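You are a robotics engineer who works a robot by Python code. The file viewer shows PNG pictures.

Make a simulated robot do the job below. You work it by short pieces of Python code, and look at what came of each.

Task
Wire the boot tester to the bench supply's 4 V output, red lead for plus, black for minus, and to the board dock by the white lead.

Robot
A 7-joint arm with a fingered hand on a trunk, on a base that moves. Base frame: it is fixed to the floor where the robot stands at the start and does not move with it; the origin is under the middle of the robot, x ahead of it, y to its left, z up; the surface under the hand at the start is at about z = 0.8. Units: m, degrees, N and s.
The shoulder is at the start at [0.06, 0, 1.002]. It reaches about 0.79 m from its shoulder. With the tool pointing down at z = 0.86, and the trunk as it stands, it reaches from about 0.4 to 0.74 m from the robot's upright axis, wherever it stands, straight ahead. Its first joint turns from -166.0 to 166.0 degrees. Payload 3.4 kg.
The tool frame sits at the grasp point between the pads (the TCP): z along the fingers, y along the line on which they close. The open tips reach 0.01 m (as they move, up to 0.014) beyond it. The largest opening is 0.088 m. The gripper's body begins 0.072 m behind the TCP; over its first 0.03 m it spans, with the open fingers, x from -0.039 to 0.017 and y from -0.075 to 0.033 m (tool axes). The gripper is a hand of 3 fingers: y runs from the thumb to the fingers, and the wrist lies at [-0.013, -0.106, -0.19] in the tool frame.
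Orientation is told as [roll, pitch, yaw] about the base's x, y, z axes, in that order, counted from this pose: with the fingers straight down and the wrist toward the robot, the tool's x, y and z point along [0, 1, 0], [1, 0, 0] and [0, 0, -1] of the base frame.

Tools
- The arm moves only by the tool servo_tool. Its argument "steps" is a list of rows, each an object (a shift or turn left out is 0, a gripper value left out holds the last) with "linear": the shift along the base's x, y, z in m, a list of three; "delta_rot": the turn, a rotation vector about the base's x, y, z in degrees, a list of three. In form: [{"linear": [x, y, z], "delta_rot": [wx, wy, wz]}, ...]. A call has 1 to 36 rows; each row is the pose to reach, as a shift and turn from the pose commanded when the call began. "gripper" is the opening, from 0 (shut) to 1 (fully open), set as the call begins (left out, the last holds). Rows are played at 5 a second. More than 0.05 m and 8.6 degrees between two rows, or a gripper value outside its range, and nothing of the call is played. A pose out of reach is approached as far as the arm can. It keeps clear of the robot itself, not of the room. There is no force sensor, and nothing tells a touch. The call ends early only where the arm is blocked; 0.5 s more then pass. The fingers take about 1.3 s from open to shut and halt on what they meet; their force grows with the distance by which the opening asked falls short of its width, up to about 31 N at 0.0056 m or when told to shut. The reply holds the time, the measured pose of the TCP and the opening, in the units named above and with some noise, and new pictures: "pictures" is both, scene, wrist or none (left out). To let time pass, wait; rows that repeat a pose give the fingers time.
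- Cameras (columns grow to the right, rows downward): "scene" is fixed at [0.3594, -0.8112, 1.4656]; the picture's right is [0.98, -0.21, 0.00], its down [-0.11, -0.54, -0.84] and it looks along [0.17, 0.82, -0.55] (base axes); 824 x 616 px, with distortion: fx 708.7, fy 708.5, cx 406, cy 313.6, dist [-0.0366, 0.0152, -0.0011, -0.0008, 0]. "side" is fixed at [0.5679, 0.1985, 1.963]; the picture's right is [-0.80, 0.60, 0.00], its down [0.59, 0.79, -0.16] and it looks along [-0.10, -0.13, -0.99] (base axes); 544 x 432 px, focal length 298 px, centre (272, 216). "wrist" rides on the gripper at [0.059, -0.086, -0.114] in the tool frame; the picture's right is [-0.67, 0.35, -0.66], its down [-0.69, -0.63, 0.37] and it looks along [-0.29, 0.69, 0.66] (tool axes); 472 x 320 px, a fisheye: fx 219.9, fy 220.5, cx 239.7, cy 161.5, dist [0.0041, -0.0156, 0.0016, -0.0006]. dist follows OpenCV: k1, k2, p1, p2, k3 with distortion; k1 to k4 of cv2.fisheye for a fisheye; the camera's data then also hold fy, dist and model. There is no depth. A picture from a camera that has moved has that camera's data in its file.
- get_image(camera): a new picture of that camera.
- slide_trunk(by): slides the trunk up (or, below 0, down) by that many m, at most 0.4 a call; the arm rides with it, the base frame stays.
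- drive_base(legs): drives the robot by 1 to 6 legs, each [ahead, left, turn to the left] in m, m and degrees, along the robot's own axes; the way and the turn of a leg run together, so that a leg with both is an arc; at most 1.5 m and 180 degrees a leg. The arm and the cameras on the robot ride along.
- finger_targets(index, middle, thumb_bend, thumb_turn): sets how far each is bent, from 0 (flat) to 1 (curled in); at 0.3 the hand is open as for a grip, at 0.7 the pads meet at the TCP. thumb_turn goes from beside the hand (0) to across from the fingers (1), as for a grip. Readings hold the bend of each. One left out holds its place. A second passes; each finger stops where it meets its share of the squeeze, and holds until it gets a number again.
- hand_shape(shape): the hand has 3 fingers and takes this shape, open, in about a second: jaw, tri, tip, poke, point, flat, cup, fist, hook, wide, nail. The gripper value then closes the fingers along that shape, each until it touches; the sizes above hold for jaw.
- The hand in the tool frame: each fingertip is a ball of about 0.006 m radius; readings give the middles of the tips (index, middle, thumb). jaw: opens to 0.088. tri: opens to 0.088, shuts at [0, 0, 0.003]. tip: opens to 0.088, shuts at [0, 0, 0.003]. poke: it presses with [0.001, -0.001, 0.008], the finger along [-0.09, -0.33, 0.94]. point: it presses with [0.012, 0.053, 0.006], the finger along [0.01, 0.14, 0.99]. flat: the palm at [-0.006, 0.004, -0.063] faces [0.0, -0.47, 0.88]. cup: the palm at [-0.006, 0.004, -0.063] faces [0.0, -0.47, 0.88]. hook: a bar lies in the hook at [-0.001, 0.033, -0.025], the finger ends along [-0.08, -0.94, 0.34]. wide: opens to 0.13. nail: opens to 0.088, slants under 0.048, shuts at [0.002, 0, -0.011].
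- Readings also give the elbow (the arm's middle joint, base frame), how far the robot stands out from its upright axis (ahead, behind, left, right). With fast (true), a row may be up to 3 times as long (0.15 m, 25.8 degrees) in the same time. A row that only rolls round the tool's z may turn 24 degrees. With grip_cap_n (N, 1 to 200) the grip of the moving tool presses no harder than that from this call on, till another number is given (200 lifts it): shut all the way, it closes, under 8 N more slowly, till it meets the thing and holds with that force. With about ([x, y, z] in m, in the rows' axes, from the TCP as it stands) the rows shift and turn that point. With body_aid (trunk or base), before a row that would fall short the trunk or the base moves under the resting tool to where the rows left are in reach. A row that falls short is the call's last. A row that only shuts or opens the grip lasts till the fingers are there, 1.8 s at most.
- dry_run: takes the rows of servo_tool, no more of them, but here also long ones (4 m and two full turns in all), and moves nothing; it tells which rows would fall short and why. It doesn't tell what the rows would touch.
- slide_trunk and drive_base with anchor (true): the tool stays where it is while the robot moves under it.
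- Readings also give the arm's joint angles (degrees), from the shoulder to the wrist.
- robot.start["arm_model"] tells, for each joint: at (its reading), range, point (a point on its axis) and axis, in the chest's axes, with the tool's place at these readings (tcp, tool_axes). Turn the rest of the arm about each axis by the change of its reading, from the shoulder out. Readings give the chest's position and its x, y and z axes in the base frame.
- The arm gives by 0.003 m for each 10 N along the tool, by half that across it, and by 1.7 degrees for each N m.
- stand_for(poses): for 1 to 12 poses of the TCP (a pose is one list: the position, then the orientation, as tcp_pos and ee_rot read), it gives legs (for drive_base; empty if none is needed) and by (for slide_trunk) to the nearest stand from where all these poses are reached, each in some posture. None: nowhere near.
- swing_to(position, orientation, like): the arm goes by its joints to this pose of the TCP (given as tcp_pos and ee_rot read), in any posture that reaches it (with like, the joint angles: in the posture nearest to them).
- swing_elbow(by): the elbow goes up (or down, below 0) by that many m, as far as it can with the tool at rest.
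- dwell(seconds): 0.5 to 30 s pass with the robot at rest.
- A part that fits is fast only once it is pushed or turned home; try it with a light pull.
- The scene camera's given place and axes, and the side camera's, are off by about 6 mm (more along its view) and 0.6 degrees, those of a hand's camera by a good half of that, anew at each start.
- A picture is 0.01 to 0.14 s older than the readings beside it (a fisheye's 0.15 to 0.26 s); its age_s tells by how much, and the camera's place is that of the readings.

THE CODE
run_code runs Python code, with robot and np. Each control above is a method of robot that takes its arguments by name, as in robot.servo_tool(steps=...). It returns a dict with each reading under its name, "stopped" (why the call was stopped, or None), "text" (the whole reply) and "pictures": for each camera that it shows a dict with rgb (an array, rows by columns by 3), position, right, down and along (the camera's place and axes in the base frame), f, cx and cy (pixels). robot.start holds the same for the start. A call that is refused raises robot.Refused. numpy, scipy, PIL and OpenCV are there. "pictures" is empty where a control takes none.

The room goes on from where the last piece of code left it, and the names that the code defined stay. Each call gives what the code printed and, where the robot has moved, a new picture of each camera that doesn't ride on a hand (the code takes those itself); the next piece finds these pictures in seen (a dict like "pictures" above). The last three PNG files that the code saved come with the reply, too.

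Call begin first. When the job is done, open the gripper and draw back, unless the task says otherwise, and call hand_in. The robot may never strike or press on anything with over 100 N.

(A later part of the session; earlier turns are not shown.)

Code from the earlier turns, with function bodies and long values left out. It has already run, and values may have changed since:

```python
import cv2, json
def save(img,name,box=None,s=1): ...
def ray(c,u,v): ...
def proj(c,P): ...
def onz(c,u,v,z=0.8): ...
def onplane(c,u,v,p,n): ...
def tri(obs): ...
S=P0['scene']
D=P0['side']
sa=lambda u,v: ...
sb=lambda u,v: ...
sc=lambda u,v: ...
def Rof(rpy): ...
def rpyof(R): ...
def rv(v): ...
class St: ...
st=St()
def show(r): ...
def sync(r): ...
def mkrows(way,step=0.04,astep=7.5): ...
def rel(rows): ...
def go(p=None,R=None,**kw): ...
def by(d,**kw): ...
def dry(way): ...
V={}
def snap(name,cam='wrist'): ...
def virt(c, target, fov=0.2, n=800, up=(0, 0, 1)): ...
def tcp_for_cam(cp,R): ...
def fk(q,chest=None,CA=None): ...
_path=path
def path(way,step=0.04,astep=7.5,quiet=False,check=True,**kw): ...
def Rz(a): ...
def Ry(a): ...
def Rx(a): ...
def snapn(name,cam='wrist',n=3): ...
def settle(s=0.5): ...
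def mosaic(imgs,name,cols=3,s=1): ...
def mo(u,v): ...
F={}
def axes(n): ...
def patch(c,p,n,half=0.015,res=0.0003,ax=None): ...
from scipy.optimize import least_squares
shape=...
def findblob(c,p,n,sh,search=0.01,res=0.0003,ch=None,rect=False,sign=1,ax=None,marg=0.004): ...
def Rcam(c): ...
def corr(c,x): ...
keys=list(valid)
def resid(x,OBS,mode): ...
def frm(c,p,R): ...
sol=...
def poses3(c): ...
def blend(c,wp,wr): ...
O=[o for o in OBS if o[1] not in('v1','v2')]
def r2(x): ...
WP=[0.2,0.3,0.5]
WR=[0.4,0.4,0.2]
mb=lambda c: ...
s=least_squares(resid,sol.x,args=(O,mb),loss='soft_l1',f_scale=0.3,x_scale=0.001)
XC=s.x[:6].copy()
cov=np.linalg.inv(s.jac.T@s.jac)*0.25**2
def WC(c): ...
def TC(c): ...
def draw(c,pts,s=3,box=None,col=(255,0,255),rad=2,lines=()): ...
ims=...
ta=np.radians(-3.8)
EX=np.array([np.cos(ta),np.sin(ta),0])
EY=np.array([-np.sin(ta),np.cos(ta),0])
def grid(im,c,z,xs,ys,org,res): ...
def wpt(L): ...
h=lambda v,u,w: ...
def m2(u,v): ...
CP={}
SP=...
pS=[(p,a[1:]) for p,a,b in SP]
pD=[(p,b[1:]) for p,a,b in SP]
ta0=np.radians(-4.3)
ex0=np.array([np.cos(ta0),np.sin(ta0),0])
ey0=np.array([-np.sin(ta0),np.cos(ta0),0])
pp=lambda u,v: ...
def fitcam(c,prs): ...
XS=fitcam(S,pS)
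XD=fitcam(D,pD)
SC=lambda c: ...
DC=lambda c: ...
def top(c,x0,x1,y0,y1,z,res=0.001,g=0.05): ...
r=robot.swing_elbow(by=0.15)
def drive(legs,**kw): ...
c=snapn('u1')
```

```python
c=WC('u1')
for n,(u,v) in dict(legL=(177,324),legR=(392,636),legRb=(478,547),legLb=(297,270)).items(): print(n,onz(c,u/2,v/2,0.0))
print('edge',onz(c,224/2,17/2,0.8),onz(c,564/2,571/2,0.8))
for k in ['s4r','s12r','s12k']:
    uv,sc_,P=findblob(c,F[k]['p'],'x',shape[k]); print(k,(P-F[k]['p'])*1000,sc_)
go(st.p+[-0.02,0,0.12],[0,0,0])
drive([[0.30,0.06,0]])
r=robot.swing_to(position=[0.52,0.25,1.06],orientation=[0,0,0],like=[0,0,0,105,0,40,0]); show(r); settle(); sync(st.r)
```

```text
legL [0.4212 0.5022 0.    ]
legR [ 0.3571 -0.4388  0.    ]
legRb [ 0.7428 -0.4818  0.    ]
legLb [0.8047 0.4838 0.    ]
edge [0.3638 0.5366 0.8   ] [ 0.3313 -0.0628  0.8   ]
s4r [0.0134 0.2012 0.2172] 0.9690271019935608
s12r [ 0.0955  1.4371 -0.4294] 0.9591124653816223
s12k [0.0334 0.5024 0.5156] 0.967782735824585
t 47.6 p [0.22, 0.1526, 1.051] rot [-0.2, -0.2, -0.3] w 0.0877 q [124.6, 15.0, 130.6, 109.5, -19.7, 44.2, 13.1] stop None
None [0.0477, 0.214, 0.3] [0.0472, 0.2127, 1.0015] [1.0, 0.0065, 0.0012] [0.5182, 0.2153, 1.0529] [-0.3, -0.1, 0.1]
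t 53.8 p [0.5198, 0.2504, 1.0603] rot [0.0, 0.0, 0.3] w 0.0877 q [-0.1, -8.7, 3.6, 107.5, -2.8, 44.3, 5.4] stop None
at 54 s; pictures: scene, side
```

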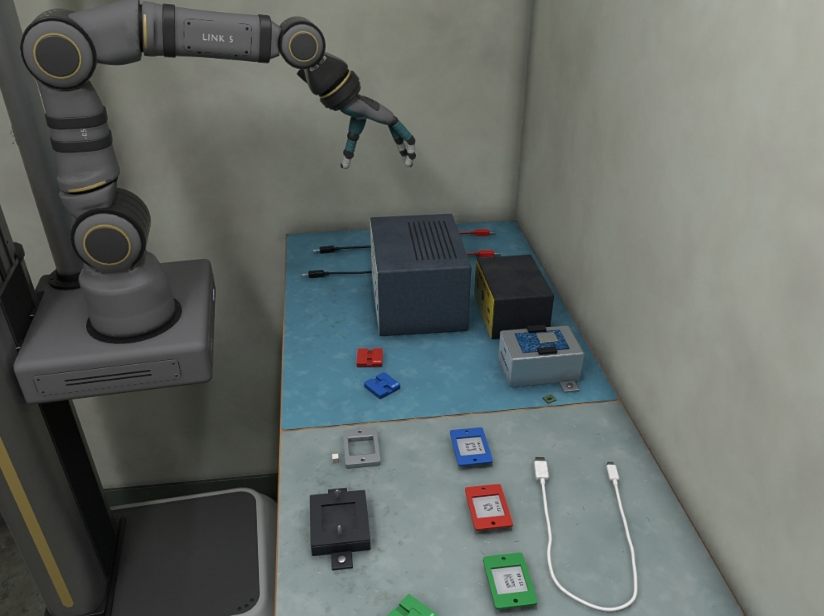

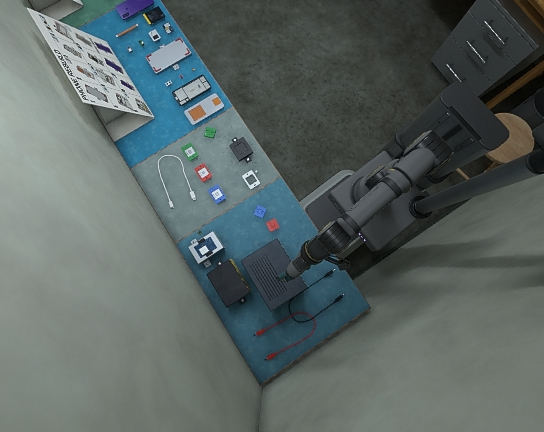

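```python
def tv(name,cam='scene',n=2):
    c=snapn(name,cam,n); return SC(c) if cam=='scene' else DC(c)
def handview(name,tag):
    c=tv(name); p,R=st.p,st.R
    # orthographic-like patch in the tool plane facing the camera
    a=np.array([1,0,0.]);b=np.array([0,0,-1.])
    cen=p+np.array([-0.03,0,0.08])
    im=patch(c,cen,None,(0.13,0.12),0.0005,ax=(a,b)).copy()
    for dx in np.arange(-0.16,0.1,0.02):
        for dz in np.arange(-0.04,0.2,0.02):
            cv2.drawMarker(im,(int(round(260+(dx+0.03)/0.0005)),int(round(240-(dz-0.08)/0.0005))),(255,255,0) if abs(dx)+abs(dz)>1e-6 else (255,0,0),0,5)
    cv2.putText(im,tag,(5,20),0,0.6,(255,255,255),1); return im
go([0.55,0.16,1.10],[0,0,0])
ims=[]
r=robot.servo_tool(steps=[{}],gripper=0.14); st.r=r; print(r['gripper_width'],r['fingertips'],r['bend'])
ims.append(handview('h1','jaw')); w1=snapn('hw1')
for shp in ['tri','tip','nail']:
    r=robot.hand_shape(shape=shp); r=robot.servo_tool(steps=[{}],gripper=0.14); st.r=r; print(shp,r['gripper_width'],r['fingertips'],r['bend'])
    ims.append(handview('h'+shp,shp)); snapn('hw'+shp)
r=robot.hand_shape(shape='hook'); st.r=r; print(r['fingertips'],r['bend']); ims.append(handview('hhook','hook'))
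r=robot.hand_shape(shape='jaw'); r=robot.servo_tool(steps=[{}],gripper=0.14); st.r=r
go(R=[0,0,-90]); settle(); ims.append(handview('h90','jaw yaw-90'))
mosaic(ims,'a.png',3)
mosaic([cv2.resize(V[k]['rgb'][100:300,120:320],None,fx=3,fy=3,interpolation=cv2.INTER_CUBIC) for k in ['hw1','hwtri','hwtip','hwnail']],'b.png',2)
```

```text
t 55.9 p [0.5502, 0.1591, 1.0999] rot [-0.1, -0.1, -0.4] w 0.0877 q [5.0, -0.7, -6.4, 92.0, 7.9, 52.4, -13.5] stop None
0.0107 [[0.0055, 0.0107, 0.0044], [-0.0085, 0.0125, 0.0019], [-0.0002, -0.0121, 0.0027]] [0.65, 0.65, 0.65, 1.0]
tri 0.0131 [[0.0075, 0.0118, 0.0027], [-0.0078, 0.012, 0.0031], [0.0003, -0.0113, 0.0021]] [0.65, 0.65, 0.65, 1.0]
tip 0.0104 [[0.0007, 0.0076, 0.0021], [-0.0073, -0.0027, -0.0399], [0.0006, -0.0085, 0.002]] [0.7, 0.93, 0.65, 1.0]
nail 0.0108 [[0.0013, 0.0114, -0.0106], [-0.0073, -0.0027, -0.0399], [0.0028, -0.0133, -0.0099]] [0.73, 0.93, 0.5, 1.0]
[[0.0069, 0.0297, -0.0119], [-0.0085, 0.0314, -0.0089], [0.0419, 0.0409, -0.0353]] [0.56, 0.52, 0.33, 0.15]
t 74.3 p [0.5506, 0.161, 1.1001] rot [0.2, 0.2, -90.2] w 0.0122 q [-7.4, 20.9, -1.2, 64.8, -36.4, 97.4, 93.1] stop None
at 75 s; pictures: scene, side, a.png, b.png
```

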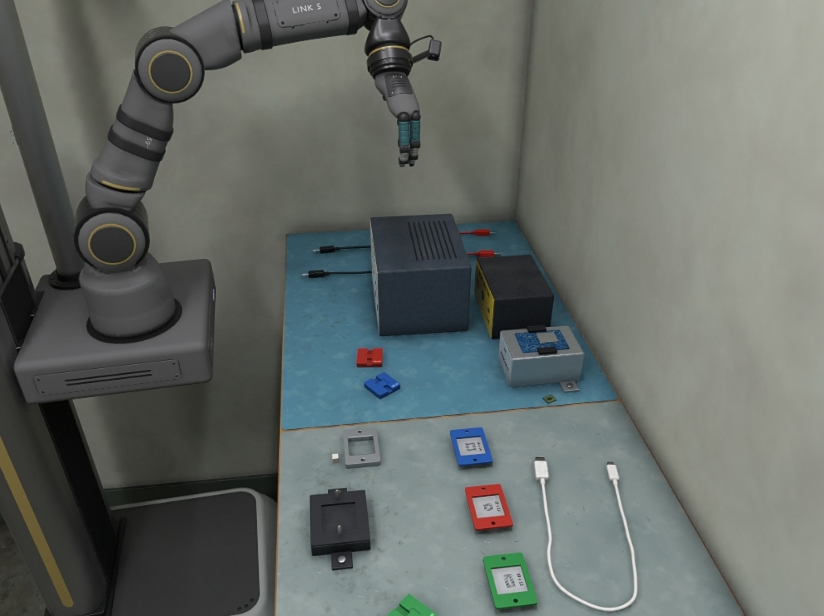

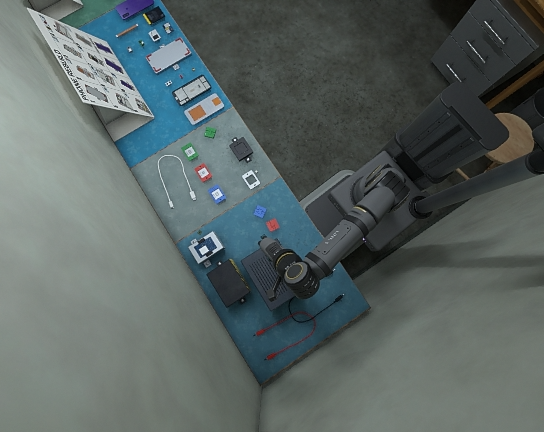

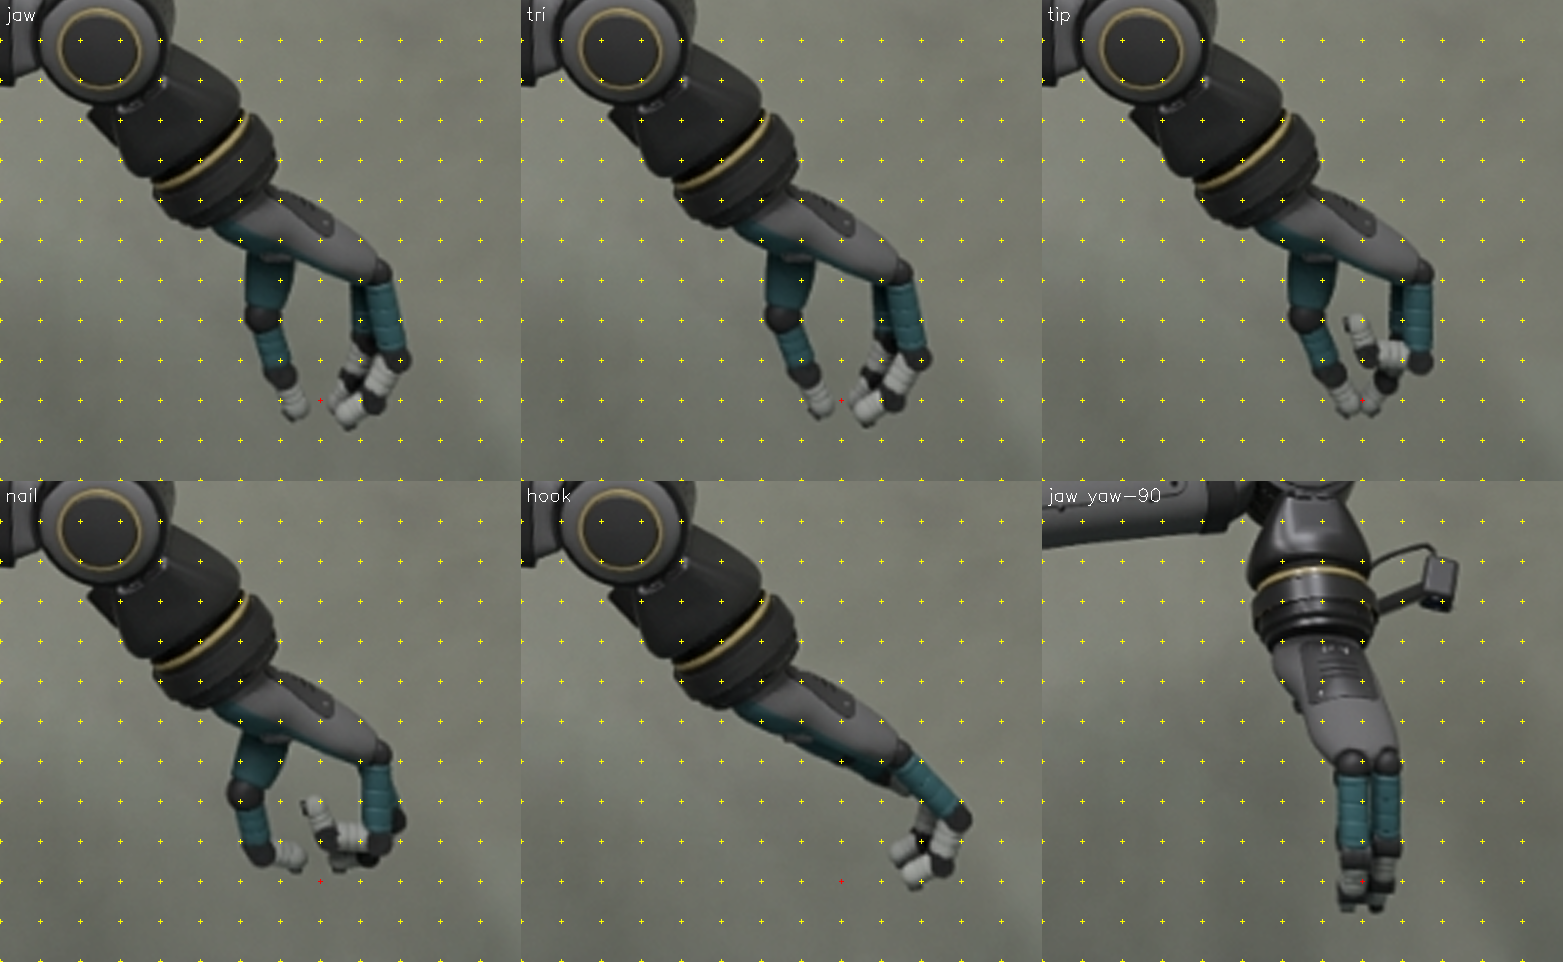

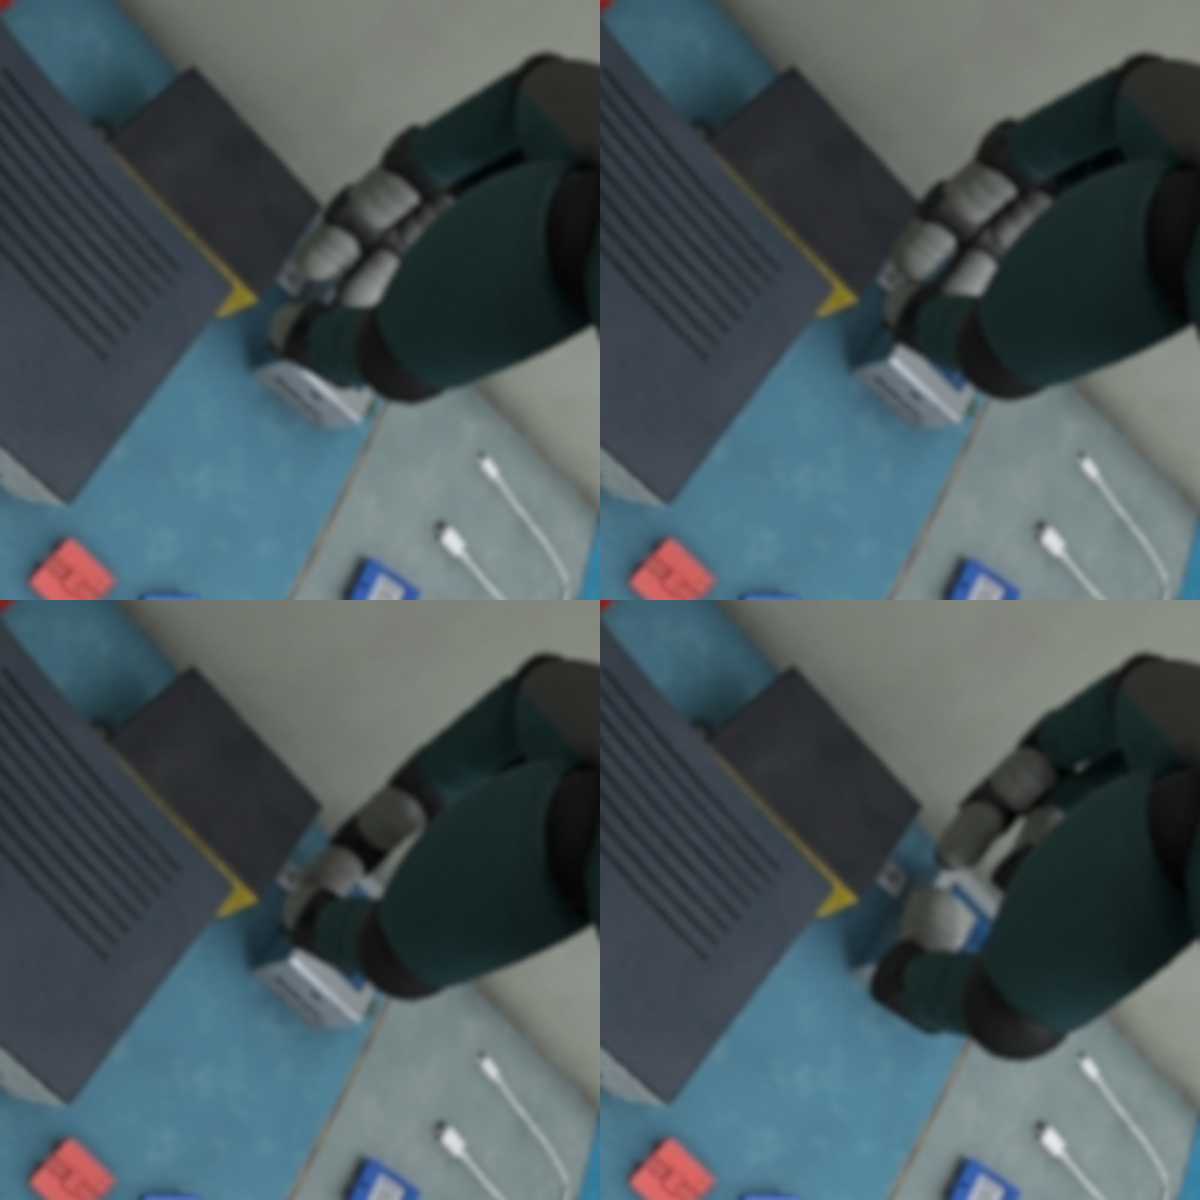

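```python
def mkbox(fr,yaw,dx,dy,z1):
    return dict(o=np.array([fr[0],fr[1],0.8]),R=Rz(yaw),s=np.array([dx,dy,z1-0.8]))
BOX=dict(supply=mkbox([0.499,0.138],-4.8,0.15,0.2,0.923),tester=mkbox([0.677,0.093],-4,0.108,0.143,0.874),dock=mkbox([0.667,-0.036],-4,0.114,0.076,0.866))
def hand_spheres(w=0.012):
    o=(w-0.012)/2; S_=[]
    def seg(a,b,r,n=4):
        for t in np.linspace(0,1,n): S_.append(list(np.array(a)*(1-t)+np.array(b)*t)+[r])
    k=min(1,max(0,o/0.038))
    for x0,x1 in[(0.006,0.012),(-0.009,-0.006)]:
        tip=[x0,0.012+o,0.003];dip=[x0,0.027+o*0.72,-0.002-0.012*k];pip=[x1,0.039+o*0.4,-0.023-0.012*k];mcp=[x1,0.028,-0.068]
        seg(tip,dip,0.0065,3);seg(dip,pip,0.007);seg(pip,mcp,0.008,5)
    tip=[0,-0.012-o,0.003];ip=[0,-0.02-o*0.75,-0.012];m=[0,-0.03-o*0.35,-0.042];b=[-0.005,-0.024,-0.08]
    seg(tip,ip,0.007,3);seg(ip,m,0.009);seg(m,b,0.013)
    seg([0.003,0.015,-0.075],[-0.012,-0.035,-0.1],0.018);seg([-0.02,0.0,-0.085],[-0.022,-0.035,-0.1],0.017)
    seg([-0.013,-0.05,-0.117],[-0.013,-0.07,-0.145],0.038,3);seg([-0.013,-0.106,-0.19],[-0.013,-0.106,-0.19],0.052,1)
    seg([0.06,-0.095,-0.124],[0.06,-0.095,-0.124],0.024,1);seg([0.02,-0.07,-0.12],[0.05,-0.09,-0.12],0.012,2)
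    return np.array(S_)
def clear(p,R,w=0.012):
    H=hand_spheres(w); P=H[:,:3]@R.T+p; out={}
    for k,b in BOX.items():
        L=(P-b['o'])@b['R']; d=np.maximum(np.maximum(-L,L-b['s']),0); out[k]=(np.linalg.norm(d,axis=1)-H[:,3]).min()
    out['table']=(P[:,2]-H[:,3]-0.8).min()
    out['wallL']=((np.array([0.364,0.545,0])-P)@EY-H[:,3]).min()
    out['wallB']=((np.array([0.82,-0.09,0])-P)@EX-H[:,3]).min()
    return out
def pclear(way,w):
    rows=mkrows(way,0.01,3); cs=[clear(p,R,w) for p,R in rows]
    return {k:round(float(min(c[k] for c in cs)),4) for k in cs[0]}
def mv(way,m=0.008,ign=(),**kw):
    way=[(np.array(st.p if p is None else p,float),st.R if R is None else (Rof(R) if np.array(R).shape==(3,) else R)) for p,R in way]
    w=max(st.r['gripper_width'],kw.get('gripper',0)*0.088)
    c=pclear(way,w); bad={k:v for k,v in c.items() if v<m and k not in ign}
    if bad: raise RuntimeError('CLEAR '+str(bad))
    return path(way,**kw)
mv([([0.53,0.30,1.05],[0,0,0])])
drive([[0.05,0,0]])
mv([([0.55,0.39,1.0],[0,0,10]),([0.54,0.40,0.90],[0,0,10])]); settle(); snapn('l1')
mv([([0.48,0.39,0.88],[0,0,30])]); settle(); snapn('l2')
mv([([0.60,0.41,0.88],[0,0,20])]); settle(); snapn('l3')
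mv([([0.73,0.40,0.87],[0,0,20])]); settle(); snapn('l4')
mosaic([V[k]['rgb'] for k in ['l1','l2','l3','l4']],'a.png',2,1.6)
```

```text
t 77.7 p [0.5299, 0.2994, 1.048] rot [-0.3, -0.2, -0.5] w 0.0122 q [-10.4, -4.5, 2.6, 105.2, -12.3, 43.6, 20.1] stop None
None [0.0983, 0.2152, 0.4] [0.0972, 0.2129, 1.0009] [1.0, 0.0065, 0.0002] [0.5805, 0.3003, 1.0496] [-0.3, -0.2, -0.6]
t 81.1 p [0.5407, 0.3994, 0.8993] rot [-0.2, 0.0, 10.1] w 0.0122 q [-18.3, 5.3, 10.8, 123.6, -38.7, 20.0, 52.0] stop None
t 82.8 p [0.4805, 0.3894, 0.8813] rot [0.0, -0.2, 29.8] w 0.0122 q [-19.5, -4.0, 5.4, 138.5, 20.3, 9.0, -23.5] stop None
t 84.7 p [0.5991, 0.4085, 0.8793] rot [-0.1, 0.4, 20.1] w 0.0122 q [-24.9, 18.2, -2.4, 110.5, -4.3, 14.6, 6.9] stop None
t 87.5 p [0.729, 0.4005, 0.8731] rot [-0.1, 0.2, 20.2] w 0.0122 q [-13.3, 42.9, 4.1, 73.3, -0.3, 27.1, -4.3] stop None
at 88 s; pictures: scene, side, a.png
```

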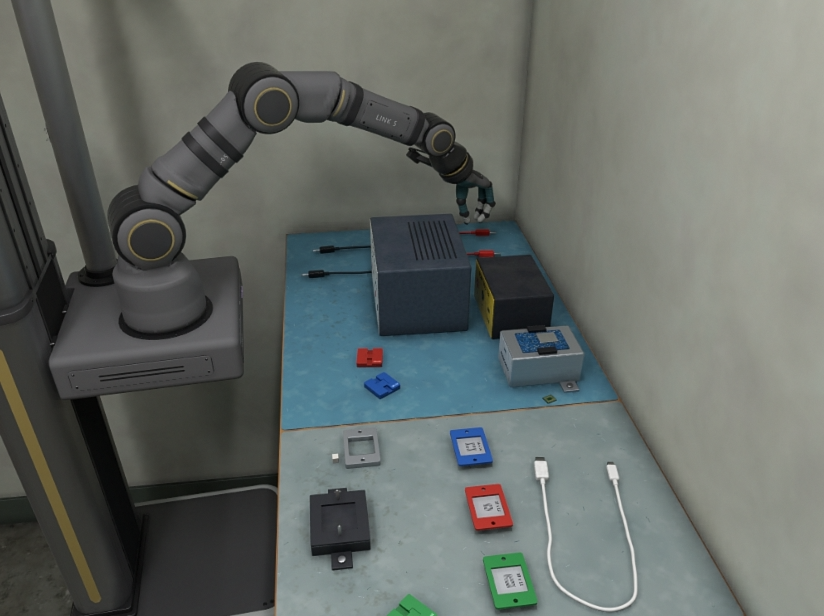

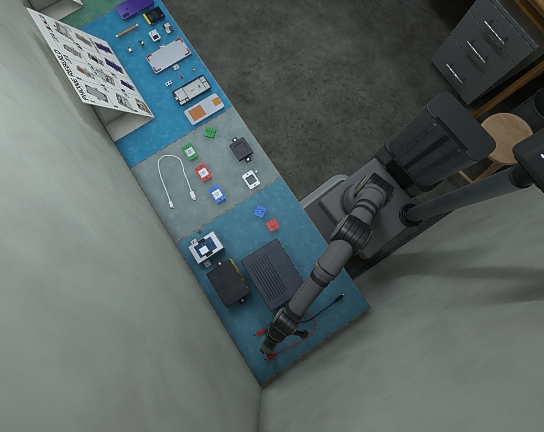

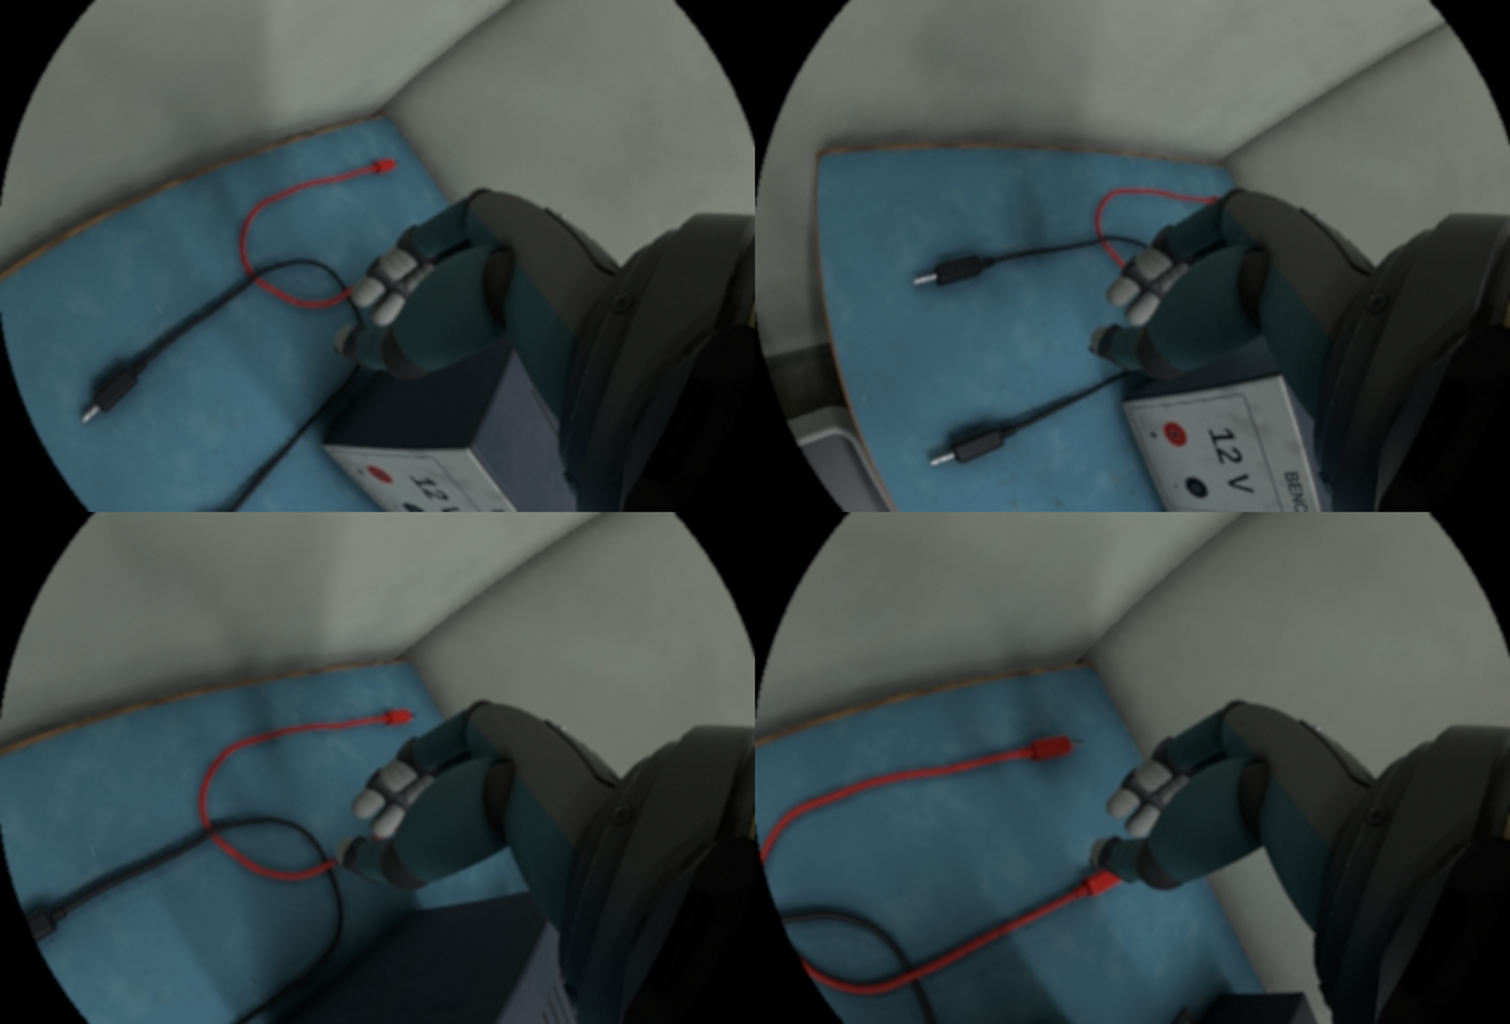

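```python
def bright(im,g=0.6,k=1.25): return (np.clip((im/255.)**g*k-0.15,0,1)*255).astype(np.uint8)
ims=[bright(top(WC(k),0.52,0.67,0.33,0.51,0.803,0.0004,0)) for k in ['l1','l3','l4']]
mosaic(ims,'a.png',3)
ims=[bright(top(WC(k),0.38,0.48,y-0.03,y+0.03,0.806,0.0002,0.01)) for k,y in [('l2',0.36),('l2',0.455),('l1',0.455),('k0',0.36)]]+[bright(top(WC('l4'),0.72,0.82,0.43,0.49,0.806,0.0002,0.01))]
mosaic(ims,'b.png',5)
```

```text
at 88 s; pictures: a.png, b.png
```

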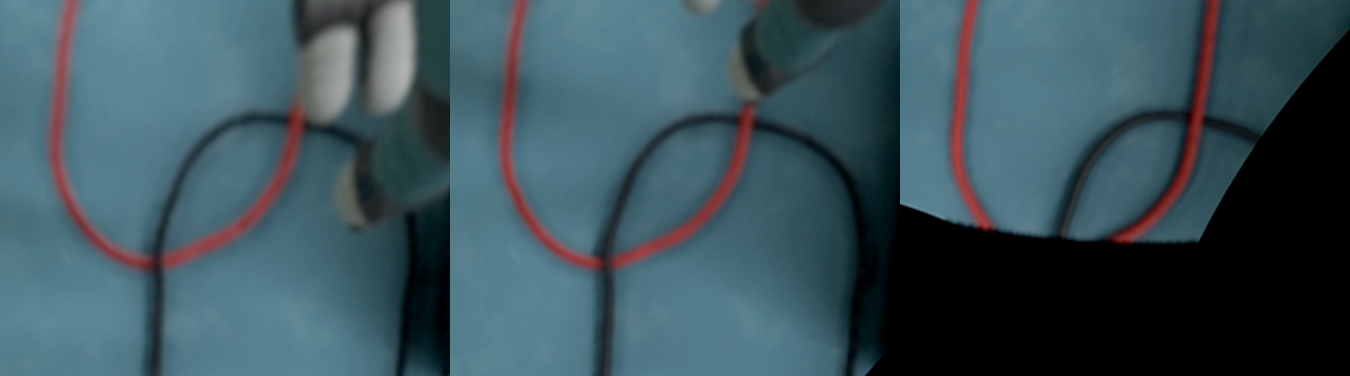

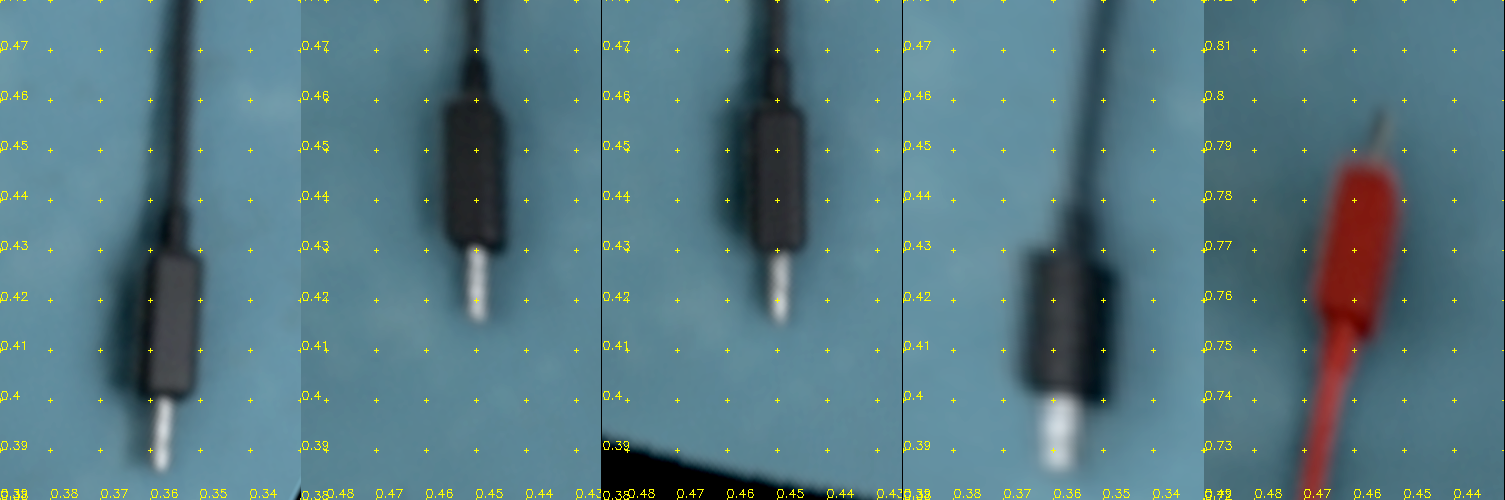

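```python
mv([([0.70,0.38,1.0],[0,0,10]),([0.60,0.225,1.02],[0,0,-4.8])])
r=robot.finger_targets(index=0.35,middle=0.35,thumb_bend=0.0,thumb_turn=0.0); st.r=r; print(r['fingertips'],r['bend'])
ims=[handview('h2','a')]; snapn('h2w')
r=robot.finger_targets(thumb_bend=0.3,thumb_turn=0.0); st.r=r; print(r['fingertips'],r['bend'])
ims.append(handview('h3','b')); snapn('h3w')
mosaic(ims,'a.png',2); mosaic([V['h2w']['rgb'],V['h3w']['rgb']],'b.png',2,1.5)
```

```text
t 90.6 p [0.5992, 0.2247, 1.0188] rot [-0.1, 0.0, -4.8] w 0.0122 q [-12.1, -1.5, -10.9, 107.5, -6.8, 37.3, 10.3] stop None
[[0.0055, 0.0434, 0.0036], [-0.0084, 0.0457, 0.0029], [0.0511, -0.0629, -0.0188]] [0.35, 0.35, 0.04, 0.58]
[[0.0055, 0.0434, 0.0036], [-0.0084, 0.0457, 0.0029], [0.0891, -0.0278, -0.0603]] [0.35, 0.35, 0.32, 0.1]
at 93 s; pictures: scene, side, a.png, b.png
```

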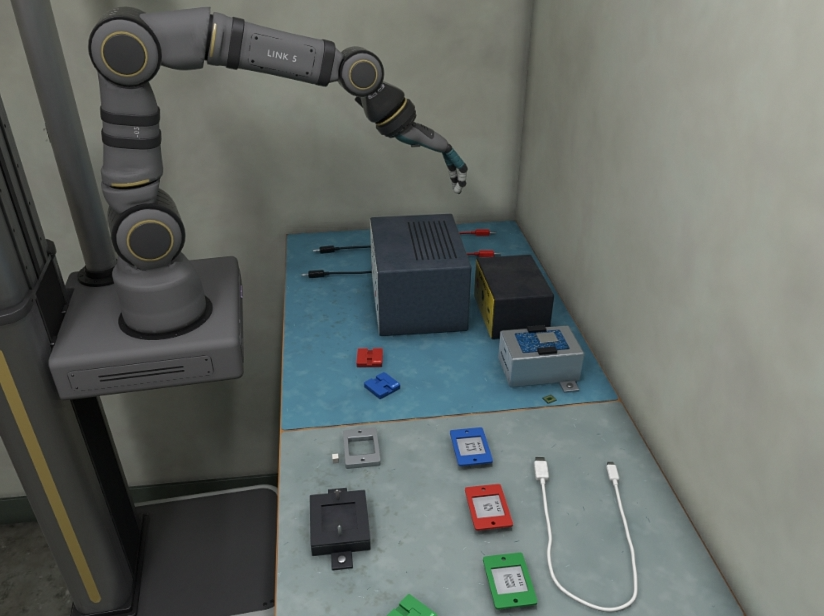

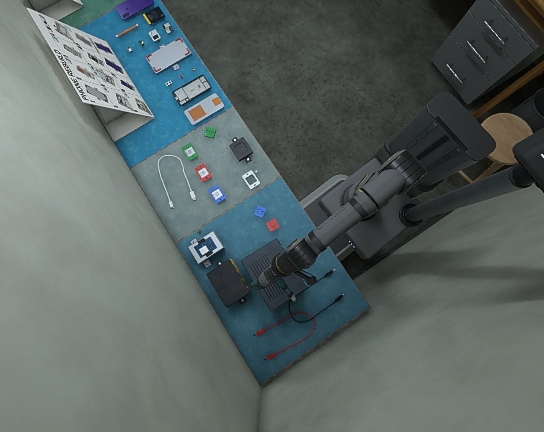

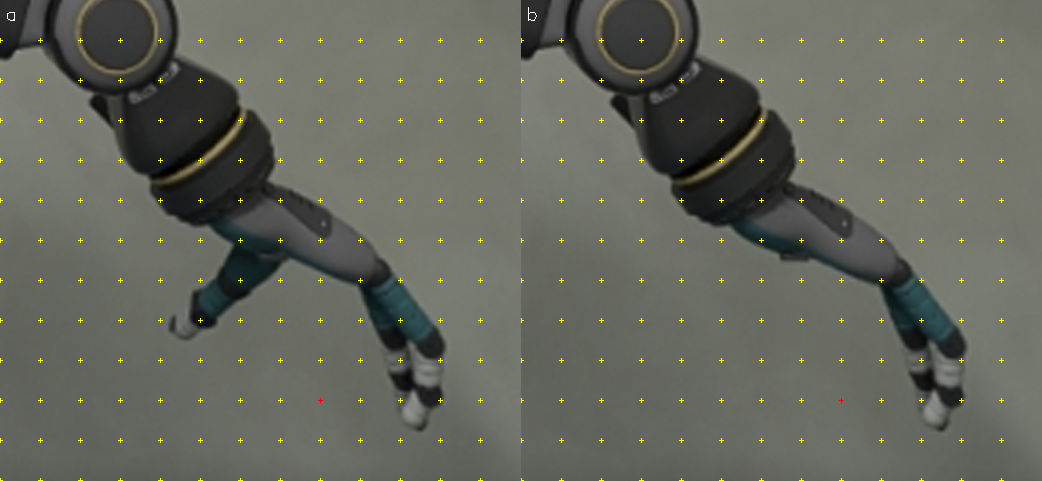

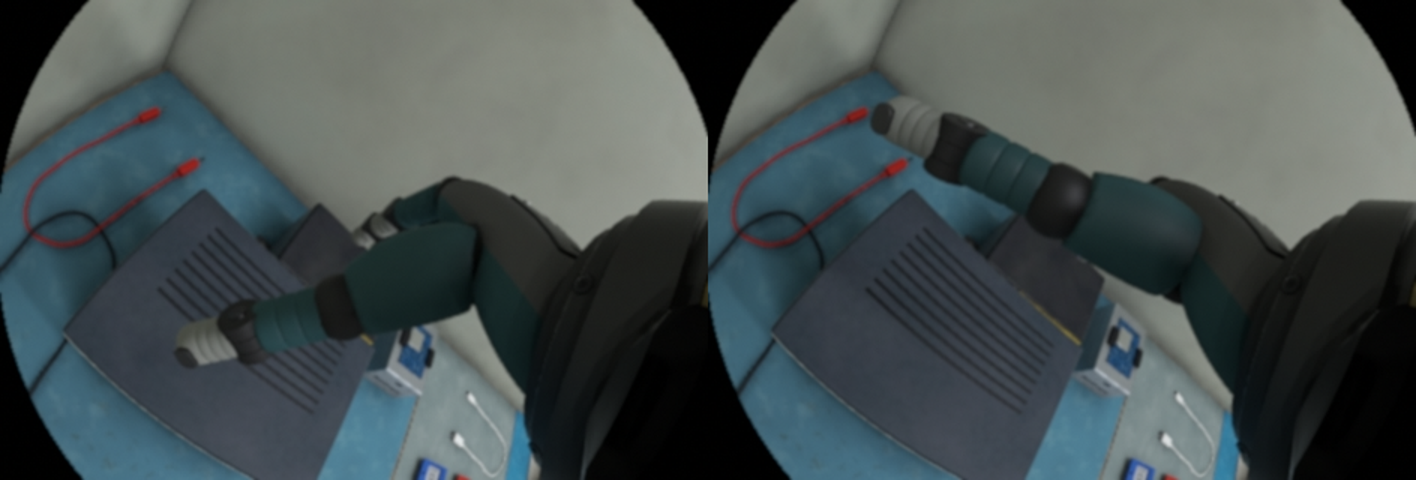

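```python
SX=Rz(-4.8)@[1,0,0];SY=Rz(-4.8)@[0,1,0]
back=np.array([0.657,0.225,0])
p=back-SX*0.028
go([p[0],p[1],0.96]); go([p[0],p[1],0.891],step=0.015)
print(st.r['fingertips'],st.r['bend'])
s0=tv('s_pre'); d0=tv('d_pre','side')
ims=[cv2.resize(s0['rgb'][180:360,350:560],None,fx=3.5,fy=3.5,interpolation=cv2.INTER_CUBIC)]
for i in range(4):
    r=go(st.p-SX*0.006,step=0.003); print(r['fingertips'][:2],r['bend'],(np.array(r['tcp_pos'])-st.p)*1000)
s1=tv('s_1'); ims.append(cv2.resize(s1['rgb'][180:360,350:560],None,fx=3.5,fy=3.5,interpolation=cv2.INTER_CUBIC))
mosaic(ims,'a.png',2)
```

```text
t 94.4 p [0.6281, 0.2274, 0.9602] rot [-0.1, 0.0, -4.8] w 0.1155 q [-11.5, 8.1, -10.9, 107.9, -5.3, 27.4, 10.3] stop None
t 96.1 p [0.6293, 0.228, 0.8918] rot [-0.1, 0.0, -4.8] w 0.1155 q [-11.4, 14.7, -11.0, 113.5, -5.5, 15.3, 11.6] stop None
[[0.0055, 0.0434, 0.0036], [-0.0084, 0.0457, 0.0029], [0.0913, -0.0241, -0.0668]] [0.35, 0.35, 0.34, 0.02]
t 97.1 p [0.6259, 0.2277, 0.8923] rot [-0.1, -0.1, -4.9] w 0.1163 q [-11.9, 13.8, -11.4, 114.4, -5.8, 15.4, 12.1] stop None
[[0.0051, 0.0473, 0.002], [-0.0084, 0.0457, 0.0029]] [0.33, 0.35, 0.34, 0.02] [ 2.7808 -0.145   1.3   ]
t 98.2 p [0.6223, 0.2279, 0.8933] rot [0.0, 0.3, -5.2] w 0.1176 q [-12.3, 12.9, -11.8, 115.2, -6.2, 15.7, 12.7] stop None
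[[0.004, 0.05, 0.0018], [-0.0084, 0.0457, 0.0029]] [0.3, 0.35, 0.34, 0.02] [ 5.1597 -0.4471  2.3   ]
t 99.0 p [0.6198, 0.2286, 0.8947] rot [-0.1, 0.4, -5.2] w 0.1161 q [-12.7, 12.1, -12.0, 115.8, -6.6, 16.0, 13.1] stop None
[[0.0059, 0.0487, 0.0039], [-0.0084, 0.0457, 0.0029]] [0.31, 0.35, 0.34, 0.02] [ 8.6387 -0.2492  3.7   ]
t 99.8 p [0.6129, 0.2284, 0.8945] rot [0.0, 0.4, -5.1] w 0.1162 q [-13.7, 10.8, -12.7, 117.4, -7.6, 15.6, 14.1] stop None
[[0.0059, 0.0481, 0.0028], [-0.0084, 0.0457, 0.0029]] [0.31, 0.35, 0.34, 0.02] [ 7.7176 -0.9512  3.5   ]
at 100 s; pictures: scene, side, a.png
```

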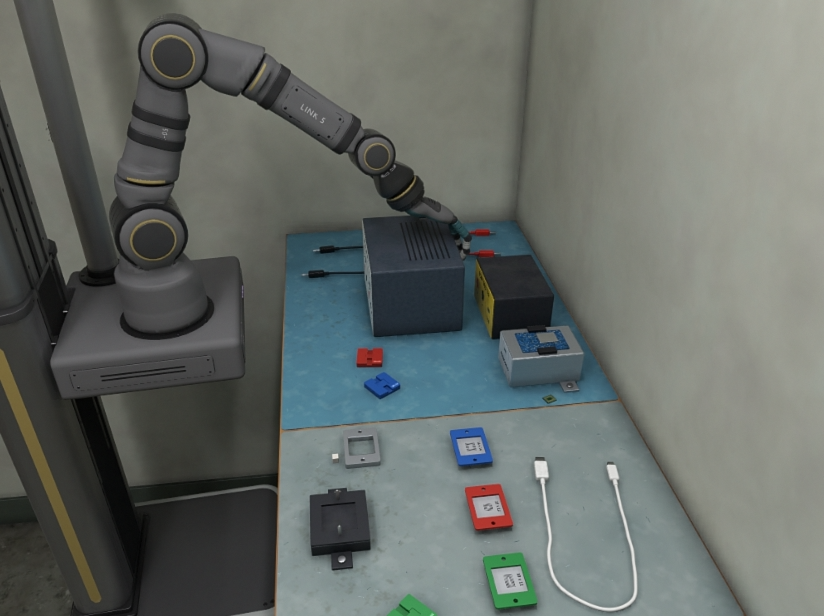

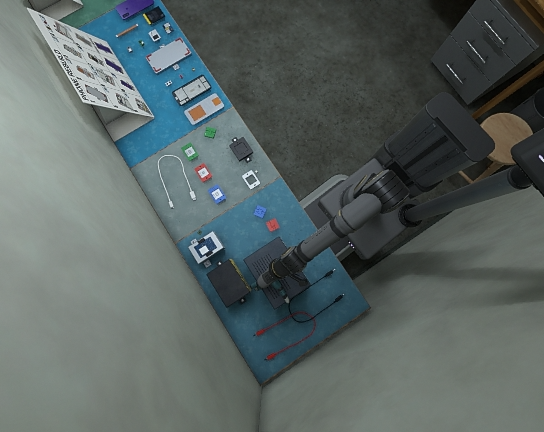

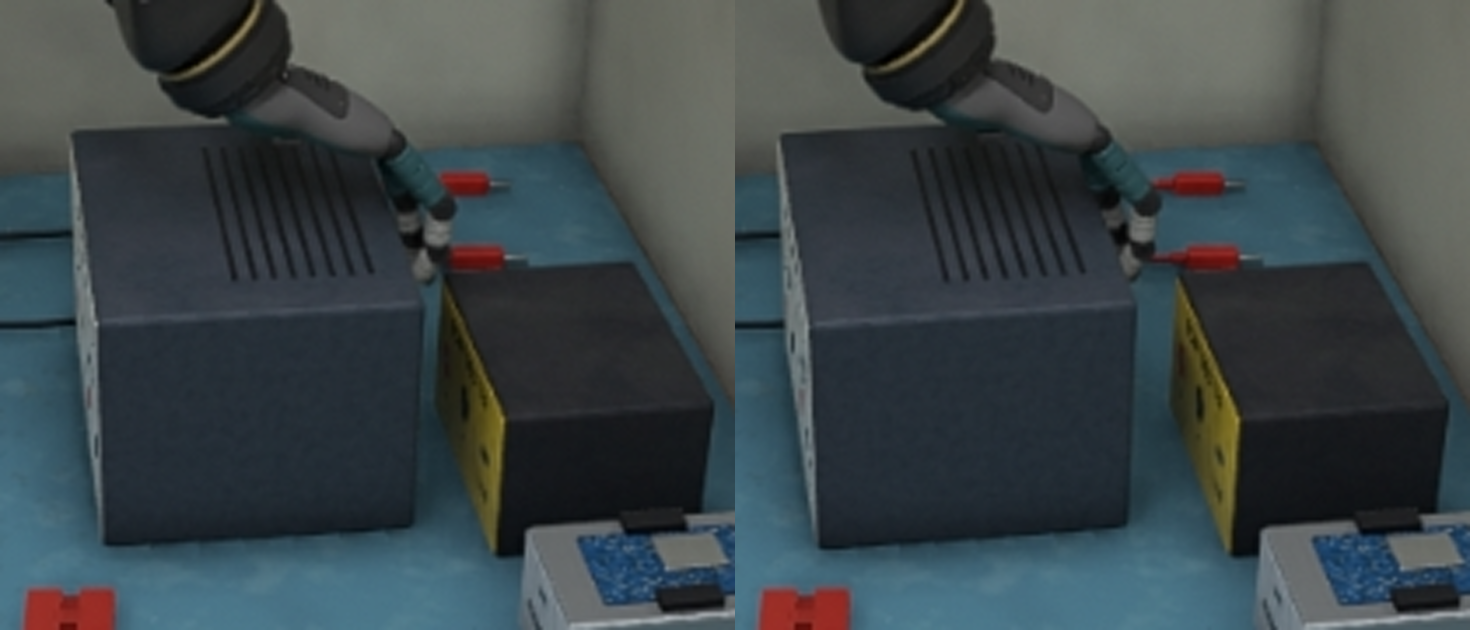

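```python
def track(c0,c1,p,n,half=0.012,search=0.06,ax=None,res=0.0005):
    a=patch(c0,p,n,half,res,ax)[...,1].astype(np.float32); b=patch(c1,p,n,half+search,res,ax)[...,1].astype(np.float32)
    m=cv2.matchTemplate(b,a,cv2.TM_CCOEFF_NORMED); iy,ix=np.unravel_index(m.argmax(),m.shape); cy,cx=(np.array(m.shape)-1)/2
    A,B=ax if ax is not None else axes(n); return (ix-cx)*res*A+(iy-cy)*res*B, float(m.max())
print(track(SC('S0'),s1,[0.499,0.139,0.922],'z'),track(SC('S0'),s1,[0.5,0.139,0.803],'z'))
for i in range(2):
    r=_path([(st.p-SX*0.012,st.R)],step=0.002); print(r['fingertips'][:2],r['bend'],(np.array(r['tcp_pos'])-st.p)*1000)
    s1=tv('s_1'); print(track(SC('S0'),s1,[0.499,0.139,0.922],'z'),track(SC('S0'),s1,[0.5,0.139,0.803],'z'),track(SC('S0'),s1,[0.517,0.335,0.922],'z'))
```

```text
(array([-0.011 ,  0.0002, -0.    ]), 0.9131138920783997) (array([-0.0101, -0.0008, -0.    ]), 0.9950523972511292)
t 101.3 p [0.6019, 0.2315, 0.8952] rot [0.0, 0.3, -5.1] w 0.1162 q [-15.3, 8.5, -13.9, 120.4, -9.6, 15.0, 16.2] stop None
[[0.0074, 0.0496, 0.0036], [-0.0084, 0.0457, 0.0029]] [0.3, 0.35, 0.34, 0.02] [8.6755 1.1446 4.2   ]
(array([-0.0258, -0.0489, -0.    ]), 0.8794806003570557) (array([-0.0191, -0.0012, -0.    ]), 0.9871959090232849) (array([-0.0261, -0.0013, -0.    ]), 0.9807205200195312)
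t 102.8 p [0.5896, 0.234, 0.8955] rot [0.1, 0.2, -5.0] w 0.1166 q [-17.1, 6.2, -15.1, 123.1, -12.4, 14.5, 19.0] stop None
[[0.0063, 0.0505, 0.0024], [-0.0084, 0.0457, 0.0029]] [0.29, 0.35, 0.34, 0.02] [8.3335 2.6405 4.5   ]
(array([-0.0344, -0.0578, -0.    ]), 0.8669963479042053) (array([-0.0272, -0.0017, -0.    ]), 0.9886630773544312) (array([-0.0377, -0.0015, -0.    ]), 0.9900367259979248)
at 103 s; pictures: scene, side
```

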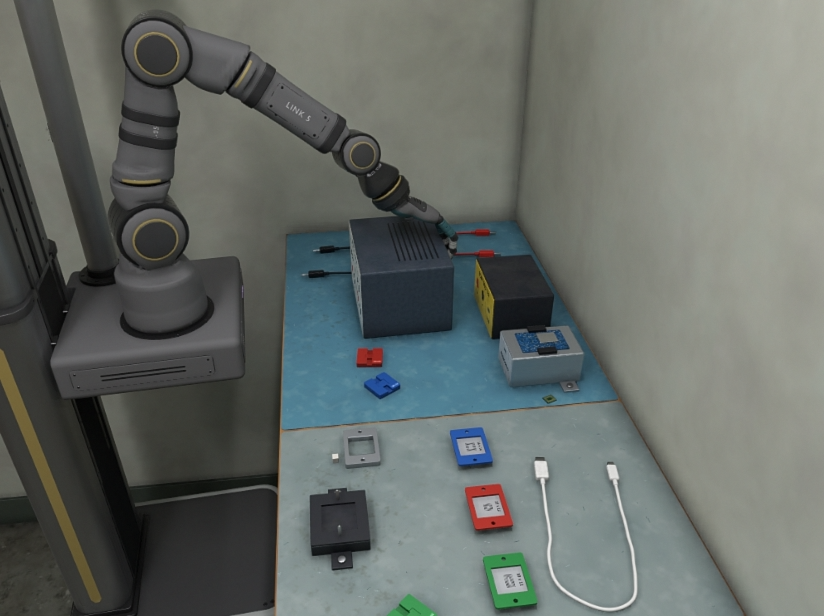

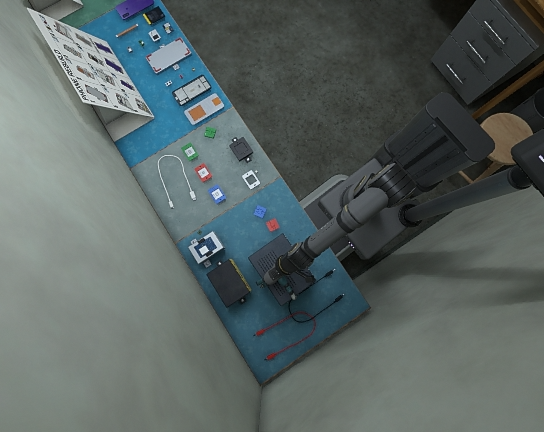

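```python
r=_path([(st.p+SX*0.022,st.R)],step=0.004); print(r['fingertips'][:2],(np.array(r['tcp_pos'])-st.p)*1000)
def supstate():
    s1=tv('s_1'); a=track(SC('S0'),s1,[0.5,0.139,0.803],'z',search=0.1);b=track(SC('S0'),s1,[0.517,0.335,0.922],'z',search=0.1);c=track(SC('S0'),s1,[0.649,0.126,0.803],'z',search=0.1)
    print('FR',a,'FL',b,'BR',c)
supstate()
go(st.p+[0,-0.045,0],step=0.01)
r=_path([(st.p-SX*0.028,st.R)],step=0.002); print(r['fingertips'][:2],(np.array(r['tcp_pos'])-st.p)*1000)
supstate()
```

```text
t 104.6 p [0.6011, 0.2298, 0.8914] rot [-0.1, -0.1, -4.8] w 0.1108 q [-14.6, 9.6, -13.5, 120.1, -9.1, 13.9, 15.2] stop None
[[0.0058, 0.0334, 0.0062], [-0.0084, 0.0457, 0.0029]] [-2.0894  0.2814  0.4   ]
FR (array([-0.0271, -0.0012, -0.    ]), 0.9868122339248657) FL (array([-0.0382, -0.0015, -0.    ]), 0.9855868816375732) BR (array([-0.0271,  0.0063,  0.    ]), 0.9746702313423157)
t 106.5 p [0.6021, 0.1842, 0.8915] rot [-0.1, -0.1, -4.8] w 0.1108 q [0.4, 9.7, -5.8, 119.8, 5.2, 13.5, -5.2] stop None
t 109.7 p [0.583, 0.1825, 0.8928] rot [0.2, 0.5, -5.6] w 0.1157 q [-0.2, 5.4, -6.6, 124.5, 3.9, 13.5, -3.7] stop None
[[0.005, 0.0447, 0.0043], [-0.0084, 0.0457, 0.0029]] [ 7.7124 -4.3616  1.8   ]
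FR (array([-0.0365,  0.0009, -0.    ]), 0.9877189993858337) FL (array([-0.0386,  0.0001, -0.    ]), 0.9891250133514404) BR (array([-0.037,  0.002, -0.   ]), 0.9851764440536499)
at 110 s; pictures: scene, side
```

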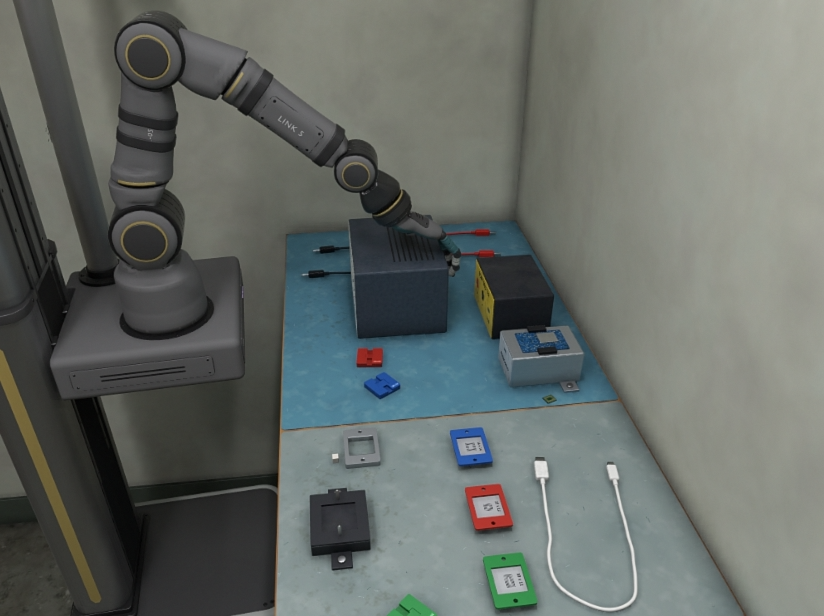

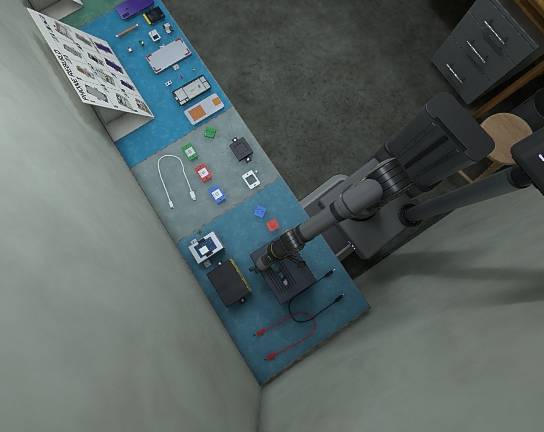

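```python
r=_path([(st.p+SX*0.024,st.R)],step=0.004)
go(st.p+[0,0.03,0.004],step=0.01)
r=_path([(st.p-SX*0.024,st.R)],step=0.003); print(r['fingertips'][:2],(np.array(r['tcp_pos'])-st.p)*1000)
for i in range(2):
    r=_path([(st.p-np.array([0.015,0,0]),st.R)],step=0.002); print(r['fingertips'][:2],(np.array(r['tcp_pos'])-st.p)*1000)
    supstate()
```

```text
t 111.2 p [0.5985, 0.185, 0.8916] rot [-0.1, -0.1, -4.9] w 0.1109 q [0.2, 9.1, -5.9, 120.7, 5.0, 13.4, -4.9] stop None
t 112.6 p [0.5982, 0.2136, 0.8963] rot [-0.1, -0.2, -4.9] w 0.1109 q [-9.4, 8.2, -10.7, 121.0, -5.4, 14.0, 9.3] stop None
t 114.7 p [0.5839, 0.2151, 0.8947] rot [0.0, 0.6, -5.3] w 0.1156 q [-11.3, 4.8, -12.0, 124.6, -8.5, 14.4, 12.8] stop None
[[0.0059, 0.0469, 0.0036], [-0.0084, 0.0457, 0.0029]] [ 8.6124 -1.7616 -0.3   ]
t 116.9 p [0.5682, 0.2161, 0.8978] rot [0.1, 0.3, -5.2] w 0.1172 q [-12.1, 1.4, -12.6, 128.2, -11.4, 14.0, 15.5] stop None
[[0.0065, 0.0511, 0.0014], [-0.0084, 0.0457, 0.0029]] [ 7.9124 -0.7616  2.8   ]
FR (array([-0.05  ,  0.0018, -0.    ]), 0.9930453896522522) FL (array([-0.0495,  0.0013, -0.    ]), 0.9869934320449829) BR (array([-0.0506,  0.0009, -0.    ]), 0.973844587802887)
t 118.9 p [0.5533, 0.2162, 0.8989] rot [0.2, 0.1, -5.4] w 0.1179 q [-12.3, -1.8, -12.6, 131.5, -14.5, 13.7, 18.4] stop None
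[[0.006, 0.0536, 0.0011], [-0.0084, 0.0457, 0.0029]] [ 8.0124 -0.6616  3.9   ]
FR (array([-0.0634,  0.0042, -0.    ]), 0.9874823093414307) FL (array([-0.06  ,  0.0025, -0.    ]), 0.9877879023551941) BR (array([-0.064 ,  0.0017, -0.    ]), 0.9734503030776978)
at 119 s; pictures: scene, side
```

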